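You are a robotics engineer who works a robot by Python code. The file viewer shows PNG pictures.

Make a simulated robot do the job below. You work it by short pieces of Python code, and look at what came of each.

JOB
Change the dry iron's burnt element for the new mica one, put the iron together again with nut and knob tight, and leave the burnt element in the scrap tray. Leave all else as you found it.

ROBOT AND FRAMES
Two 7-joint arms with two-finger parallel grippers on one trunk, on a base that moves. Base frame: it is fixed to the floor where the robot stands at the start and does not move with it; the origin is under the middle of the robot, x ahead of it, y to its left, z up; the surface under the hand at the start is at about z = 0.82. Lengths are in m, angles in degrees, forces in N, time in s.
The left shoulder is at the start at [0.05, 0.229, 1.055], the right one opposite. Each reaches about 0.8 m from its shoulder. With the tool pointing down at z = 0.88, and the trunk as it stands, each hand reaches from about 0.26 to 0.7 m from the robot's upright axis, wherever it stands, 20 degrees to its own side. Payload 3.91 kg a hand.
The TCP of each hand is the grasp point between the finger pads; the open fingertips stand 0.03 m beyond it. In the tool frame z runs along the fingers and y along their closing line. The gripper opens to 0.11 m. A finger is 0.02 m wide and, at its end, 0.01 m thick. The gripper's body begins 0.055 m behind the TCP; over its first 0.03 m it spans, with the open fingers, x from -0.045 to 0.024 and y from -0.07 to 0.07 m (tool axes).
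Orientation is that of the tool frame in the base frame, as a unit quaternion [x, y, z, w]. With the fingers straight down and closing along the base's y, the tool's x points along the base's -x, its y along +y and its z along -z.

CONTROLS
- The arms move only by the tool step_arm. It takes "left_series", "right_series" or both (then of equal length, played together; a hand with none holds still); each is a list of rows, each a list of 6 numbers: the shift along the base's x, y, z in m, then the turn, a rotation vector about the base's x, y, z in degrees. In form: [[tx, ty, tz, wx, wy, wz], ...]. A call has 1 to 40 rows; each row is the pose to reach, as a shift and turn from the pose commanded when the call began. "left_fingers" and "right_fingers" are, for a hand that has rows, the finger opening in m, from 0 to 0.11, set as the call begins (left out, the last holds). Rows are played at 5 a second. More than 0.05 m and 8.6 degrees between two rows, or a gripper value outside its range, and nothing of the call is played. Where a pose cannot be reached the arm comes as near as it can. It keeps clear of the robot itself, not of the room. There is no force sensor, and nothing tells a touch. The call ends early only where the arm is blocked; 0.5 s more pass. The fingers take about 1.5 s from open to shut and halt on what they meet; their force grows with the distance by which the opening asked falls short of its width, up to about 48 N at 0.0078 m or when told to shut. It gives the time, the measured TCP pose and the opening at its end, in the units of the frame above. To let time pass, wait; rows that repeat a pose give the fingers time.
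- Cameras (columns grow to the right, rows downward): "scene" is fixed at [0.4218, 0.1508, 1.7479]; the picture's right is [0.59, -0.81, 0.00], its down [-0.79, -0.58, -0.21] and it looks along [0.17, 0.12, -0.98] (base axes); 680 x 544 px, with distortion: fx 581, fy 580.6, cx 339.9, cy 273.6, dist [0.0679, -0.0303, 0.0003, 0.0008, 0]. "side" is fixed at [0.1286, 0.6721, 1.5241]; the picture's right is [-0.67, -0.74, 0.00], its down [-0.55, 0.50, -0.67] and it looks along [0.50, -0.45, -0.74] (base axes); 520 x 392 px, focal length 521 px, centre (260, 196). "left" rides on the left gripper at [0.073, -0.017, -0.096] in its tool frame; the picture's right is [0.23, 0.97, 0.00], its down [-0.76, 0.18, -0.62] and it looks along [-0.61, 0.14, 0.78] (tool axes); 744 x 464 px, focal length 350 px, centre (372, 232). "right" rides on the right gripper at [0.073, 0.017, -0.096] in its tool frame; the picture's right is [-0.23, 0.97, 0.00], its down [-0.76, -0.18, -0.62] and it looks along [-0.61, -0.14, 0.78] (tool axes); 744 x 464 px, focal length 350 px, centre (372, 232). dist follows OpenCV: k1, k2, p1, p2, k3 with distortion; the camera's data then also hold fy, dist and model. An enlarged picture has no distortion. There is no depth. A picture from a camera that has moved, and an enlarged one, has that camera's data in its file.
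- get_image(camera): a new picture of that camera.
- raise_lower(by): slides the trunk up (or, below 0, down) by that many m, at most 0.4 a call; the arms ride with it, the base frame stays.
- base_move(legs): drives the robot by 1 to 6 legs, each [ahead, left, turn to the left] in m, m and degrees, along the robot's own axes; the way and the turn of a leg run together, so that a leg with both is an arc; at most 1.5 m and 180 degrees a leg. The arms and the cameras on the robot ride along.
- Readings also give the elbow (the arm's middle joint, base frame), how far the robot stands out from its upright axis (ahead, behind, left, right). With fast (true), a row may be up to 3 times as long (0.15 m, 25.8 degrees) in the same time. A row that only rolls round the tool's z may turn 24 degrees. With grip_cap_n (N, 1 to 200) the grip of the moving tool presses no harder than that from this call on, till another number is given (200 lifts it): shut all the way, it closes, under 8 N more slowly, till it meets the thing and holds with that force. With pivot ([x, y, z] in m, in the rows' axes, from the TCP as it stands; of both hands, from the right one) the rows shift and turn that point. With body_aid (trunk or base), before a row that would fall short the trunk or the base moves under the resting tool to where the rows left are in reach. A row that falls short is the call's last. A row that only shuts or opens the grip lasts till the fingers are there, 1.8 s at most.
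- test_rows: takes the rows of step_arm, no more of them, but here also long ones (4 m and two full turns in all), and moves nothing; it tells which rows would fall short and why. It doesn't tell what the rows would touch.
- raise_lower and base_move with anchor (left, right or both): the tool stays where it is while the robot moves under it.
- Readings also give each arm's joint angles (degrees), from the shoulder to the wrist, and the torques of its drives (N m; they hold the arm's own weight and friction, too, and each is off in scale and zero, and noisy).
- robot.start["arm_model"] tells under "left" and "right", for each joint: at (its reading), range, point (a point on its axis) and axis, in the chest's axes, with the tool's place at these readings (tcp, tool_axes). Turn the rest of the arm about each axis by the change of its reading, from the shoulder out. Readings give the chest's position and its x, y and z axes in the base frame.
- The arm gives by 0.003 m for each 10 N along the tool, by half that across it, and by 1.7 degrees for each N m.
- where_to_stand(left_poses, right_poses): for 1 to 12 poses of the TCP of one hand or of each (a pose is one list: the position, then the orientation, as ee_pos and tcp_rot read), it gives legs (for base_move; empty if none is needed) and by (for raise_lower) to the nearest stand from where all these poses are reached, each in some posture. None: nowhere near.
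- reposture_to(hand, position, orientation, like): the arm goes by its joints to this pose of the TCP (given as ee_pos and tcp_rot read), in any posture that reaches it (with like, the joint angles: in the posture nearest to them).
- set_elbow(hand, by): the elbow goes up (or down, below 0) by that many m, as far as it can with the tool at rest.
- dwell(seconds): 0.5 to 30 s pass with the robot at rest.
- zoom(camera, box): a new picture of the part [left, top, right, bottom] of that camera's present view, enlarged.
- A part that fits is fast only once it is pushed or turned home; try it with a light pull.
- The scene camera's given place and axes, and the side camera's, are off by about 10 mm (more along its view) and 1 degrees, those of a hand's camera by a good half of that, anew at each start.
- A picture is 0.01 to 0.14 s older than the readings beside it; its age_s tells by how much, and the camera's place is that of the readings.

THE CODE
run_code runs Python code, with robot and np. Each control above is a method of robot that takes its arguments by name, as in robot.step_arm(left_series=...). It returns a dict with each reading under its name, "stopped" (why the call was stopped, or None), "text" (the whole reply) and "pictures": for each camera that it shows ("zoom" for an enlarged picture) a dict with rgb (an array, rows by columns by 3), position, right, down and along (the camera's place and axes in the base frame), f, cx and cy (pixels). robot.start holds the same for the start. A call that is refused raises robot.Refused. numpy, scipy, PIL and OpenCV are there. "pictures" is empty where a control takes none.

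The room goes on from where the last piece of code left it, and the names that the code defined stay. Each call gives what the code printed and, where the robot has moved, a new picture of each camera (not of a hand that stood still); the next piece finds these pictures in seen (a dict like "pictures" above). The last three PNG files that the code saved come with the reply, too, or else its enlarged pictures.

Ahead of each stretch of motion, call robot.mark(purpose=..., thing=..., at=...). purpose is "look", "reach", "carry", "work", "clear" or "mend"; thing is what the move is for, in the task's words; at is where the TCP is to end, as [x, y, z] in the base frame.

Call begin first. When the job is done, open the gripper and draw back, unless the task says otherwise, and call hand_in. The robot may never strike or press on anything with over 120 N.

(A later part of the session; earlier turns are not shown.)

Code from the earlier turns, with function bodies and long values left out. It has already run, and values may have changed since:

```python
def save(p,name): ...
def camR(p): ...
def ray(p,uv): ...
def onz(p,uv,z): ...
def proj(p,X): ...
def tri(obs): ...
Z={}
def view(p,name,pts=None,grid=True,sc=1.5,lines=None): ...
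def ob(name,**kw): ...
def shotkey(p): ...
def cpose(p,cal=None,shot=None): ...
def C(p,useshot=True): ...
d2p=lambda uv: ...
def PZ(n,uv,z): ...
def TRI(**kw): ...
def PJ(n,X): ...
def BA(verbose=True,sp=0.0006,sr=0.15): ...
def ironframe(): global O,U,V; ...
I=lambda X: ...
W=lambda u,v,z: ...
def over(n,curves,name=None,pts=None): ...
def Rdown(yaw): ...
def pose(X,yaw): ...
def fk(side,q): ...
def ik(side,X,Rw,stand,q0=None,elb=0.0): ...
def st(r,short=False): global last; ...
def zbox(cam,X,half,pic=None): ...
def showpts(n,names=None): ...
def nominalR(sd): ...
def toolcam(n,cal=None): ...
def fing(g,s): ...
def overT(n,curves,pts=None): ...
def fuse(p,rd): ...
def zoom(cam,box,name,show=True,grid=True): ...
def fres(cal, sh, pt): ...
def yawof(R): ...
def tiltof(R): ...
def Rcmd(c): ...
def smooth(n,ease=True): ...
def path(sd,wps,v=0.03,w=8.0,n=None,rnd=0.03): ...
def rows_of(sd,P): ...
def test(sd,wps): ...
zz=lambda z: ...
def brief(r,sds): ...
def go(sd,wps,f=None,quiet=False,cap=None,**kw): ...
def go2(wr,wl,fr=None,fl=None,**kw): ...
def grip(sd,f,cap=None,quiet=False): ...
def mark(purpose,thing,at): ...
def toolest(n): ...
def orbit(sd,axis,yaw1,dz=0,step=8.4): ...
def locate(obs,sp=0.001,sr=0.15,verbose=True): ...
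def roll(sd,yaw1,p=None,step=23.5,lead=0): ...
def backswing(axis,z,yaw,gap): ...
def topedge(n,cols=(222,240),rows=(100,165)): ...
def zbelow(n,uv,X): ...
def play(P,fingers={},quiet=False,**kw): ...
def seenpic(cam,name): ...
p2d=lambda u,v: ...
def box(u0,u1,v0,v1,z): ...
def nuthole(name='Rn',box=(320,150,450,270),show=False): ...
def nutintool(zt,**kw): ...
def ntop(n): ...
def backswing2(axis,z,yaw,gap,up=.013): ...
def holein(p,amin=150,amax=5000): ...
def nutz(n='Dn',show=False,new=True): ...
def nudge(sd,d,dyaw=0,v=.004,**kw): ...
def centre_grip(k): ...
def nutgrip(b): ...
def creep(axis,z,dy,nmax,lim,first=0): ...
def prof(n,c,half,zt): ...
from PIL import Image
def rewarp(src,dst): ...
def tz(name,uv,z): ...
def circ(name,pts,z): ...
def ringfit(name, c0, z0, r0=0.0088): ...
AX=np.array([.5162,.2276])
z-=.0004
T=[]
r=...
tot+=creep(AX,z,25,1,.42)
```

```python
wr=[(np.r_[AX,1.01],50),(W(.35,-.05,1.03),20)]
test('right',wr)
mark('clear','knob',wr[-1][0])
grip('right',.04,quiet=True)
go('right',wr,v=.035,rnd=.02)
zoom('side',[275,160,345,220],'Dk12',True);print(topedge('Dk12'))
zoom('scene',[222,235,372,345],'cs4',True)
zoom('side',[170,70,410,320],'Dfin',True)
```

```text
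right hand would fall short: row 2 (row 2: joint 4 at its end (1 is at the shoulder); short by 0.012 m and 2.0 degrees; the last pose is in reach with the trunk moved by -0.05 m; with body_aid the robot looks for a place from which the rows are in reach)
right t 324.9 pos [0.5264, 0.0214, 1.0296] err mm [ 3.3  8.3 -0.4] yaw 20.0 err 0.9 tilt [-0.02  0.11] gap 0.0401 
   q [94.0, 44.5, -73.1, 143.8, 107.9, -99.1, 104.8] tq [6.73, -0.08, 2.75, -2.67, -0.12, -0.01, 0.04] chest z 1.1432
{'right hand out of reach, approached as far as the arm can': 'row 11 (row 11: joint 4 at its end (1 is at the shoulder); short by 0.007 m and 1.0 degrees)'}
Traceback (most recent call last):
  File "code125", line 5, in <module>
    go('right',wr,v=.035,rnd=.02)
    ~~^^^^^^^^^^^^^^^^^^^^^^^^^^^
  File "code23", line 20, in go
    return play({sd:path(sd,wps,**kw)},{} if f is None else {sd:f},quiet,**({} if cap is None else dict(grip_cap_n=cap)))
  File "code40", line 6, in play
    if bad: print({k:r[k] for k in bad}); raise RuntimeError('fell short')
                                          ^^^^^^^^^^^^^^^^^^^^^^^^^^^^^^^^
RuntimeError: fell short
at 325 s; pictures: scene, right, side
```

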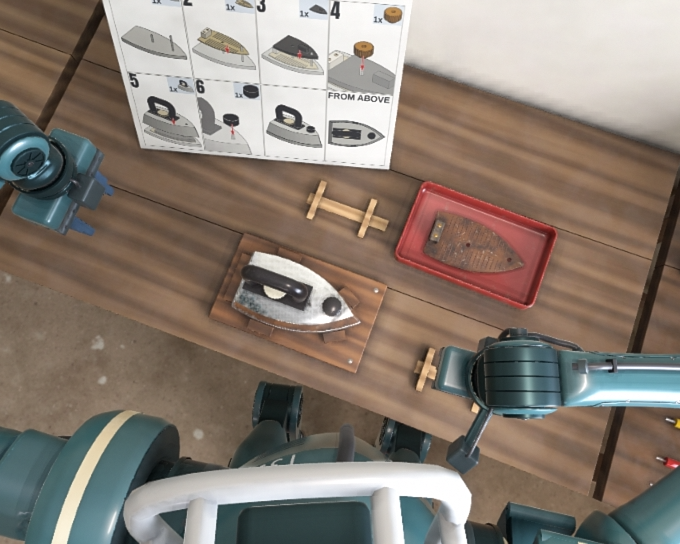

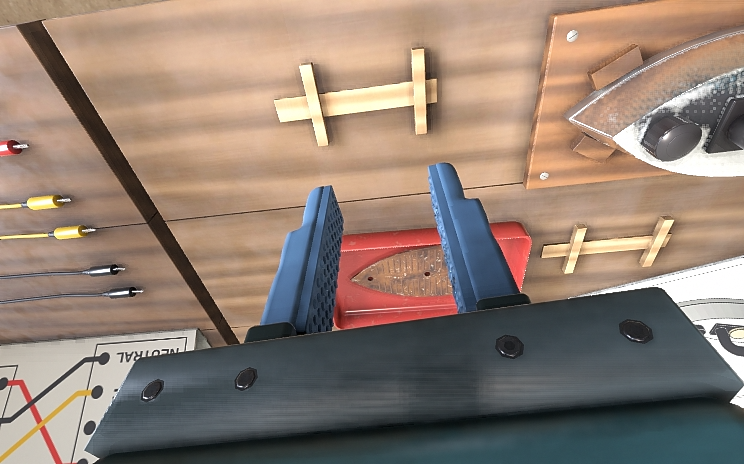

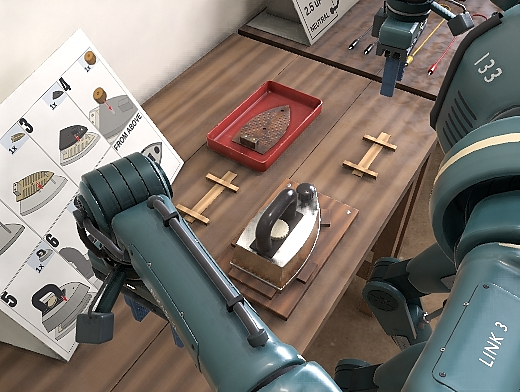

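```python
zoom('side',[275,160,345,220],'Dk12',False);print('knob top edge',topedge('Dk12'),'(221.4 as found)')
zoom('side',[170,70,410,320],'Dfin',False)
zoom('scene',[190,150,570,430],'Sfin',False)
s0=robot.start['pictures']['scene']['rgb'];s1=robot.get_image(camera='scene')['pictures']['scene']['rgb']
Image.fromarray(np.hstack([s0,s1])).save('fin0.png')
Image.fromarray(Z['Dfin']['rgb']).resize((1040,784),Image.BICUBIC).save('fin1.png')
Image.fromarray(Z['Sfin']['rgb']).resize((1190,954),Image.BICUBIC).save('fin2.png')
```

```text
knob top edge 222.10594405594406 (221.4 as found)
at 325 s; pictures: fin0.png, fin1.png, fin2.png
```

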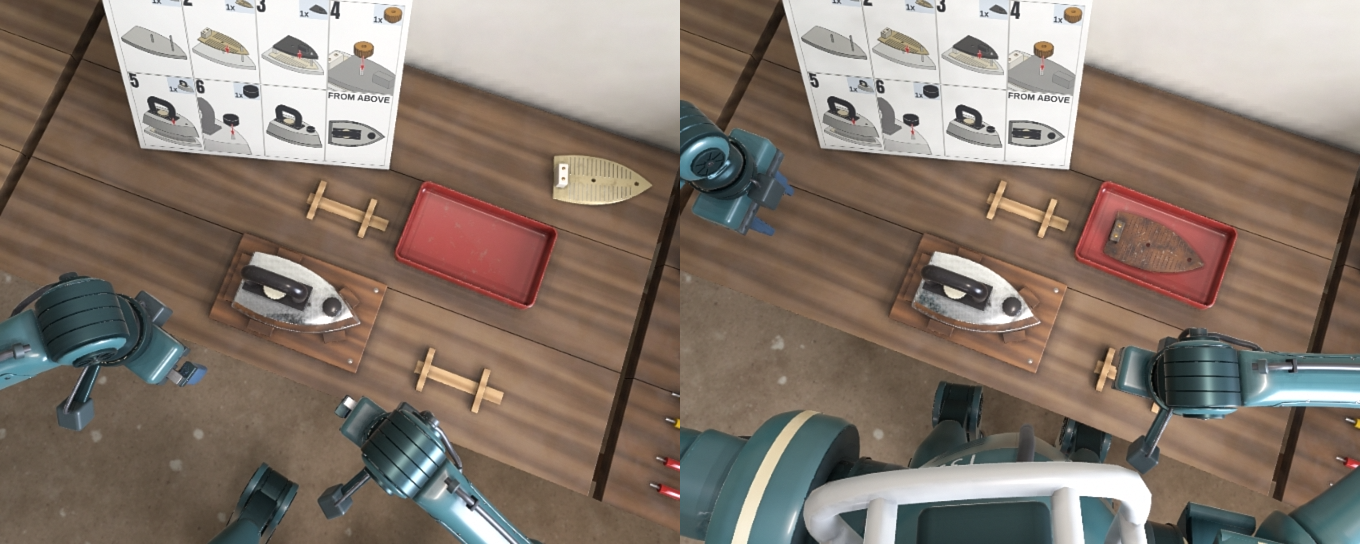

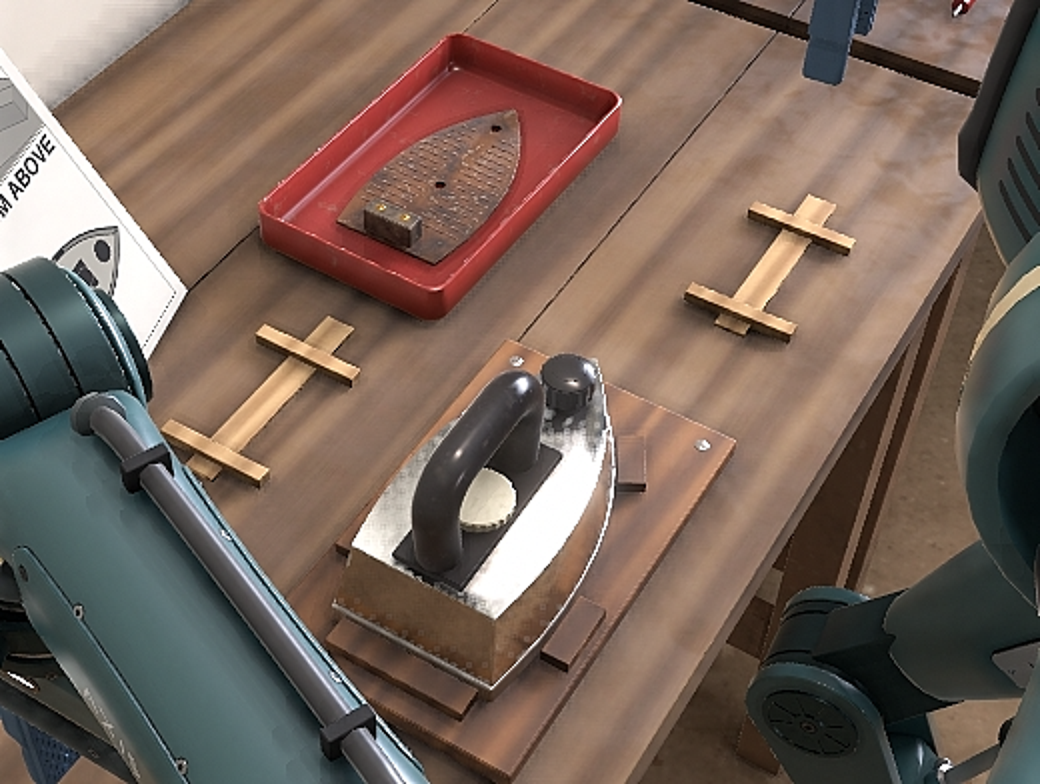

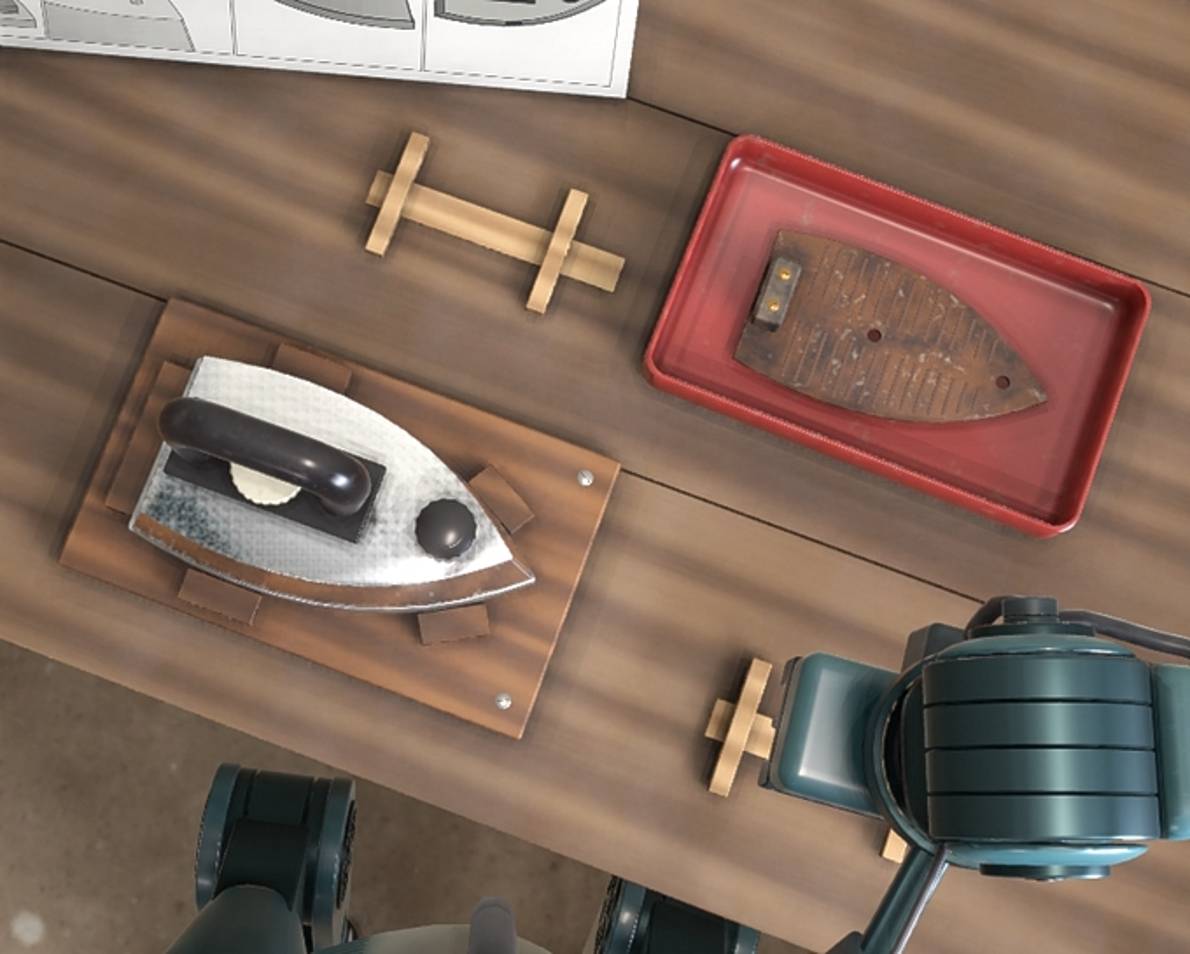

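Request:
hand_in()

```text
Handed in.
```

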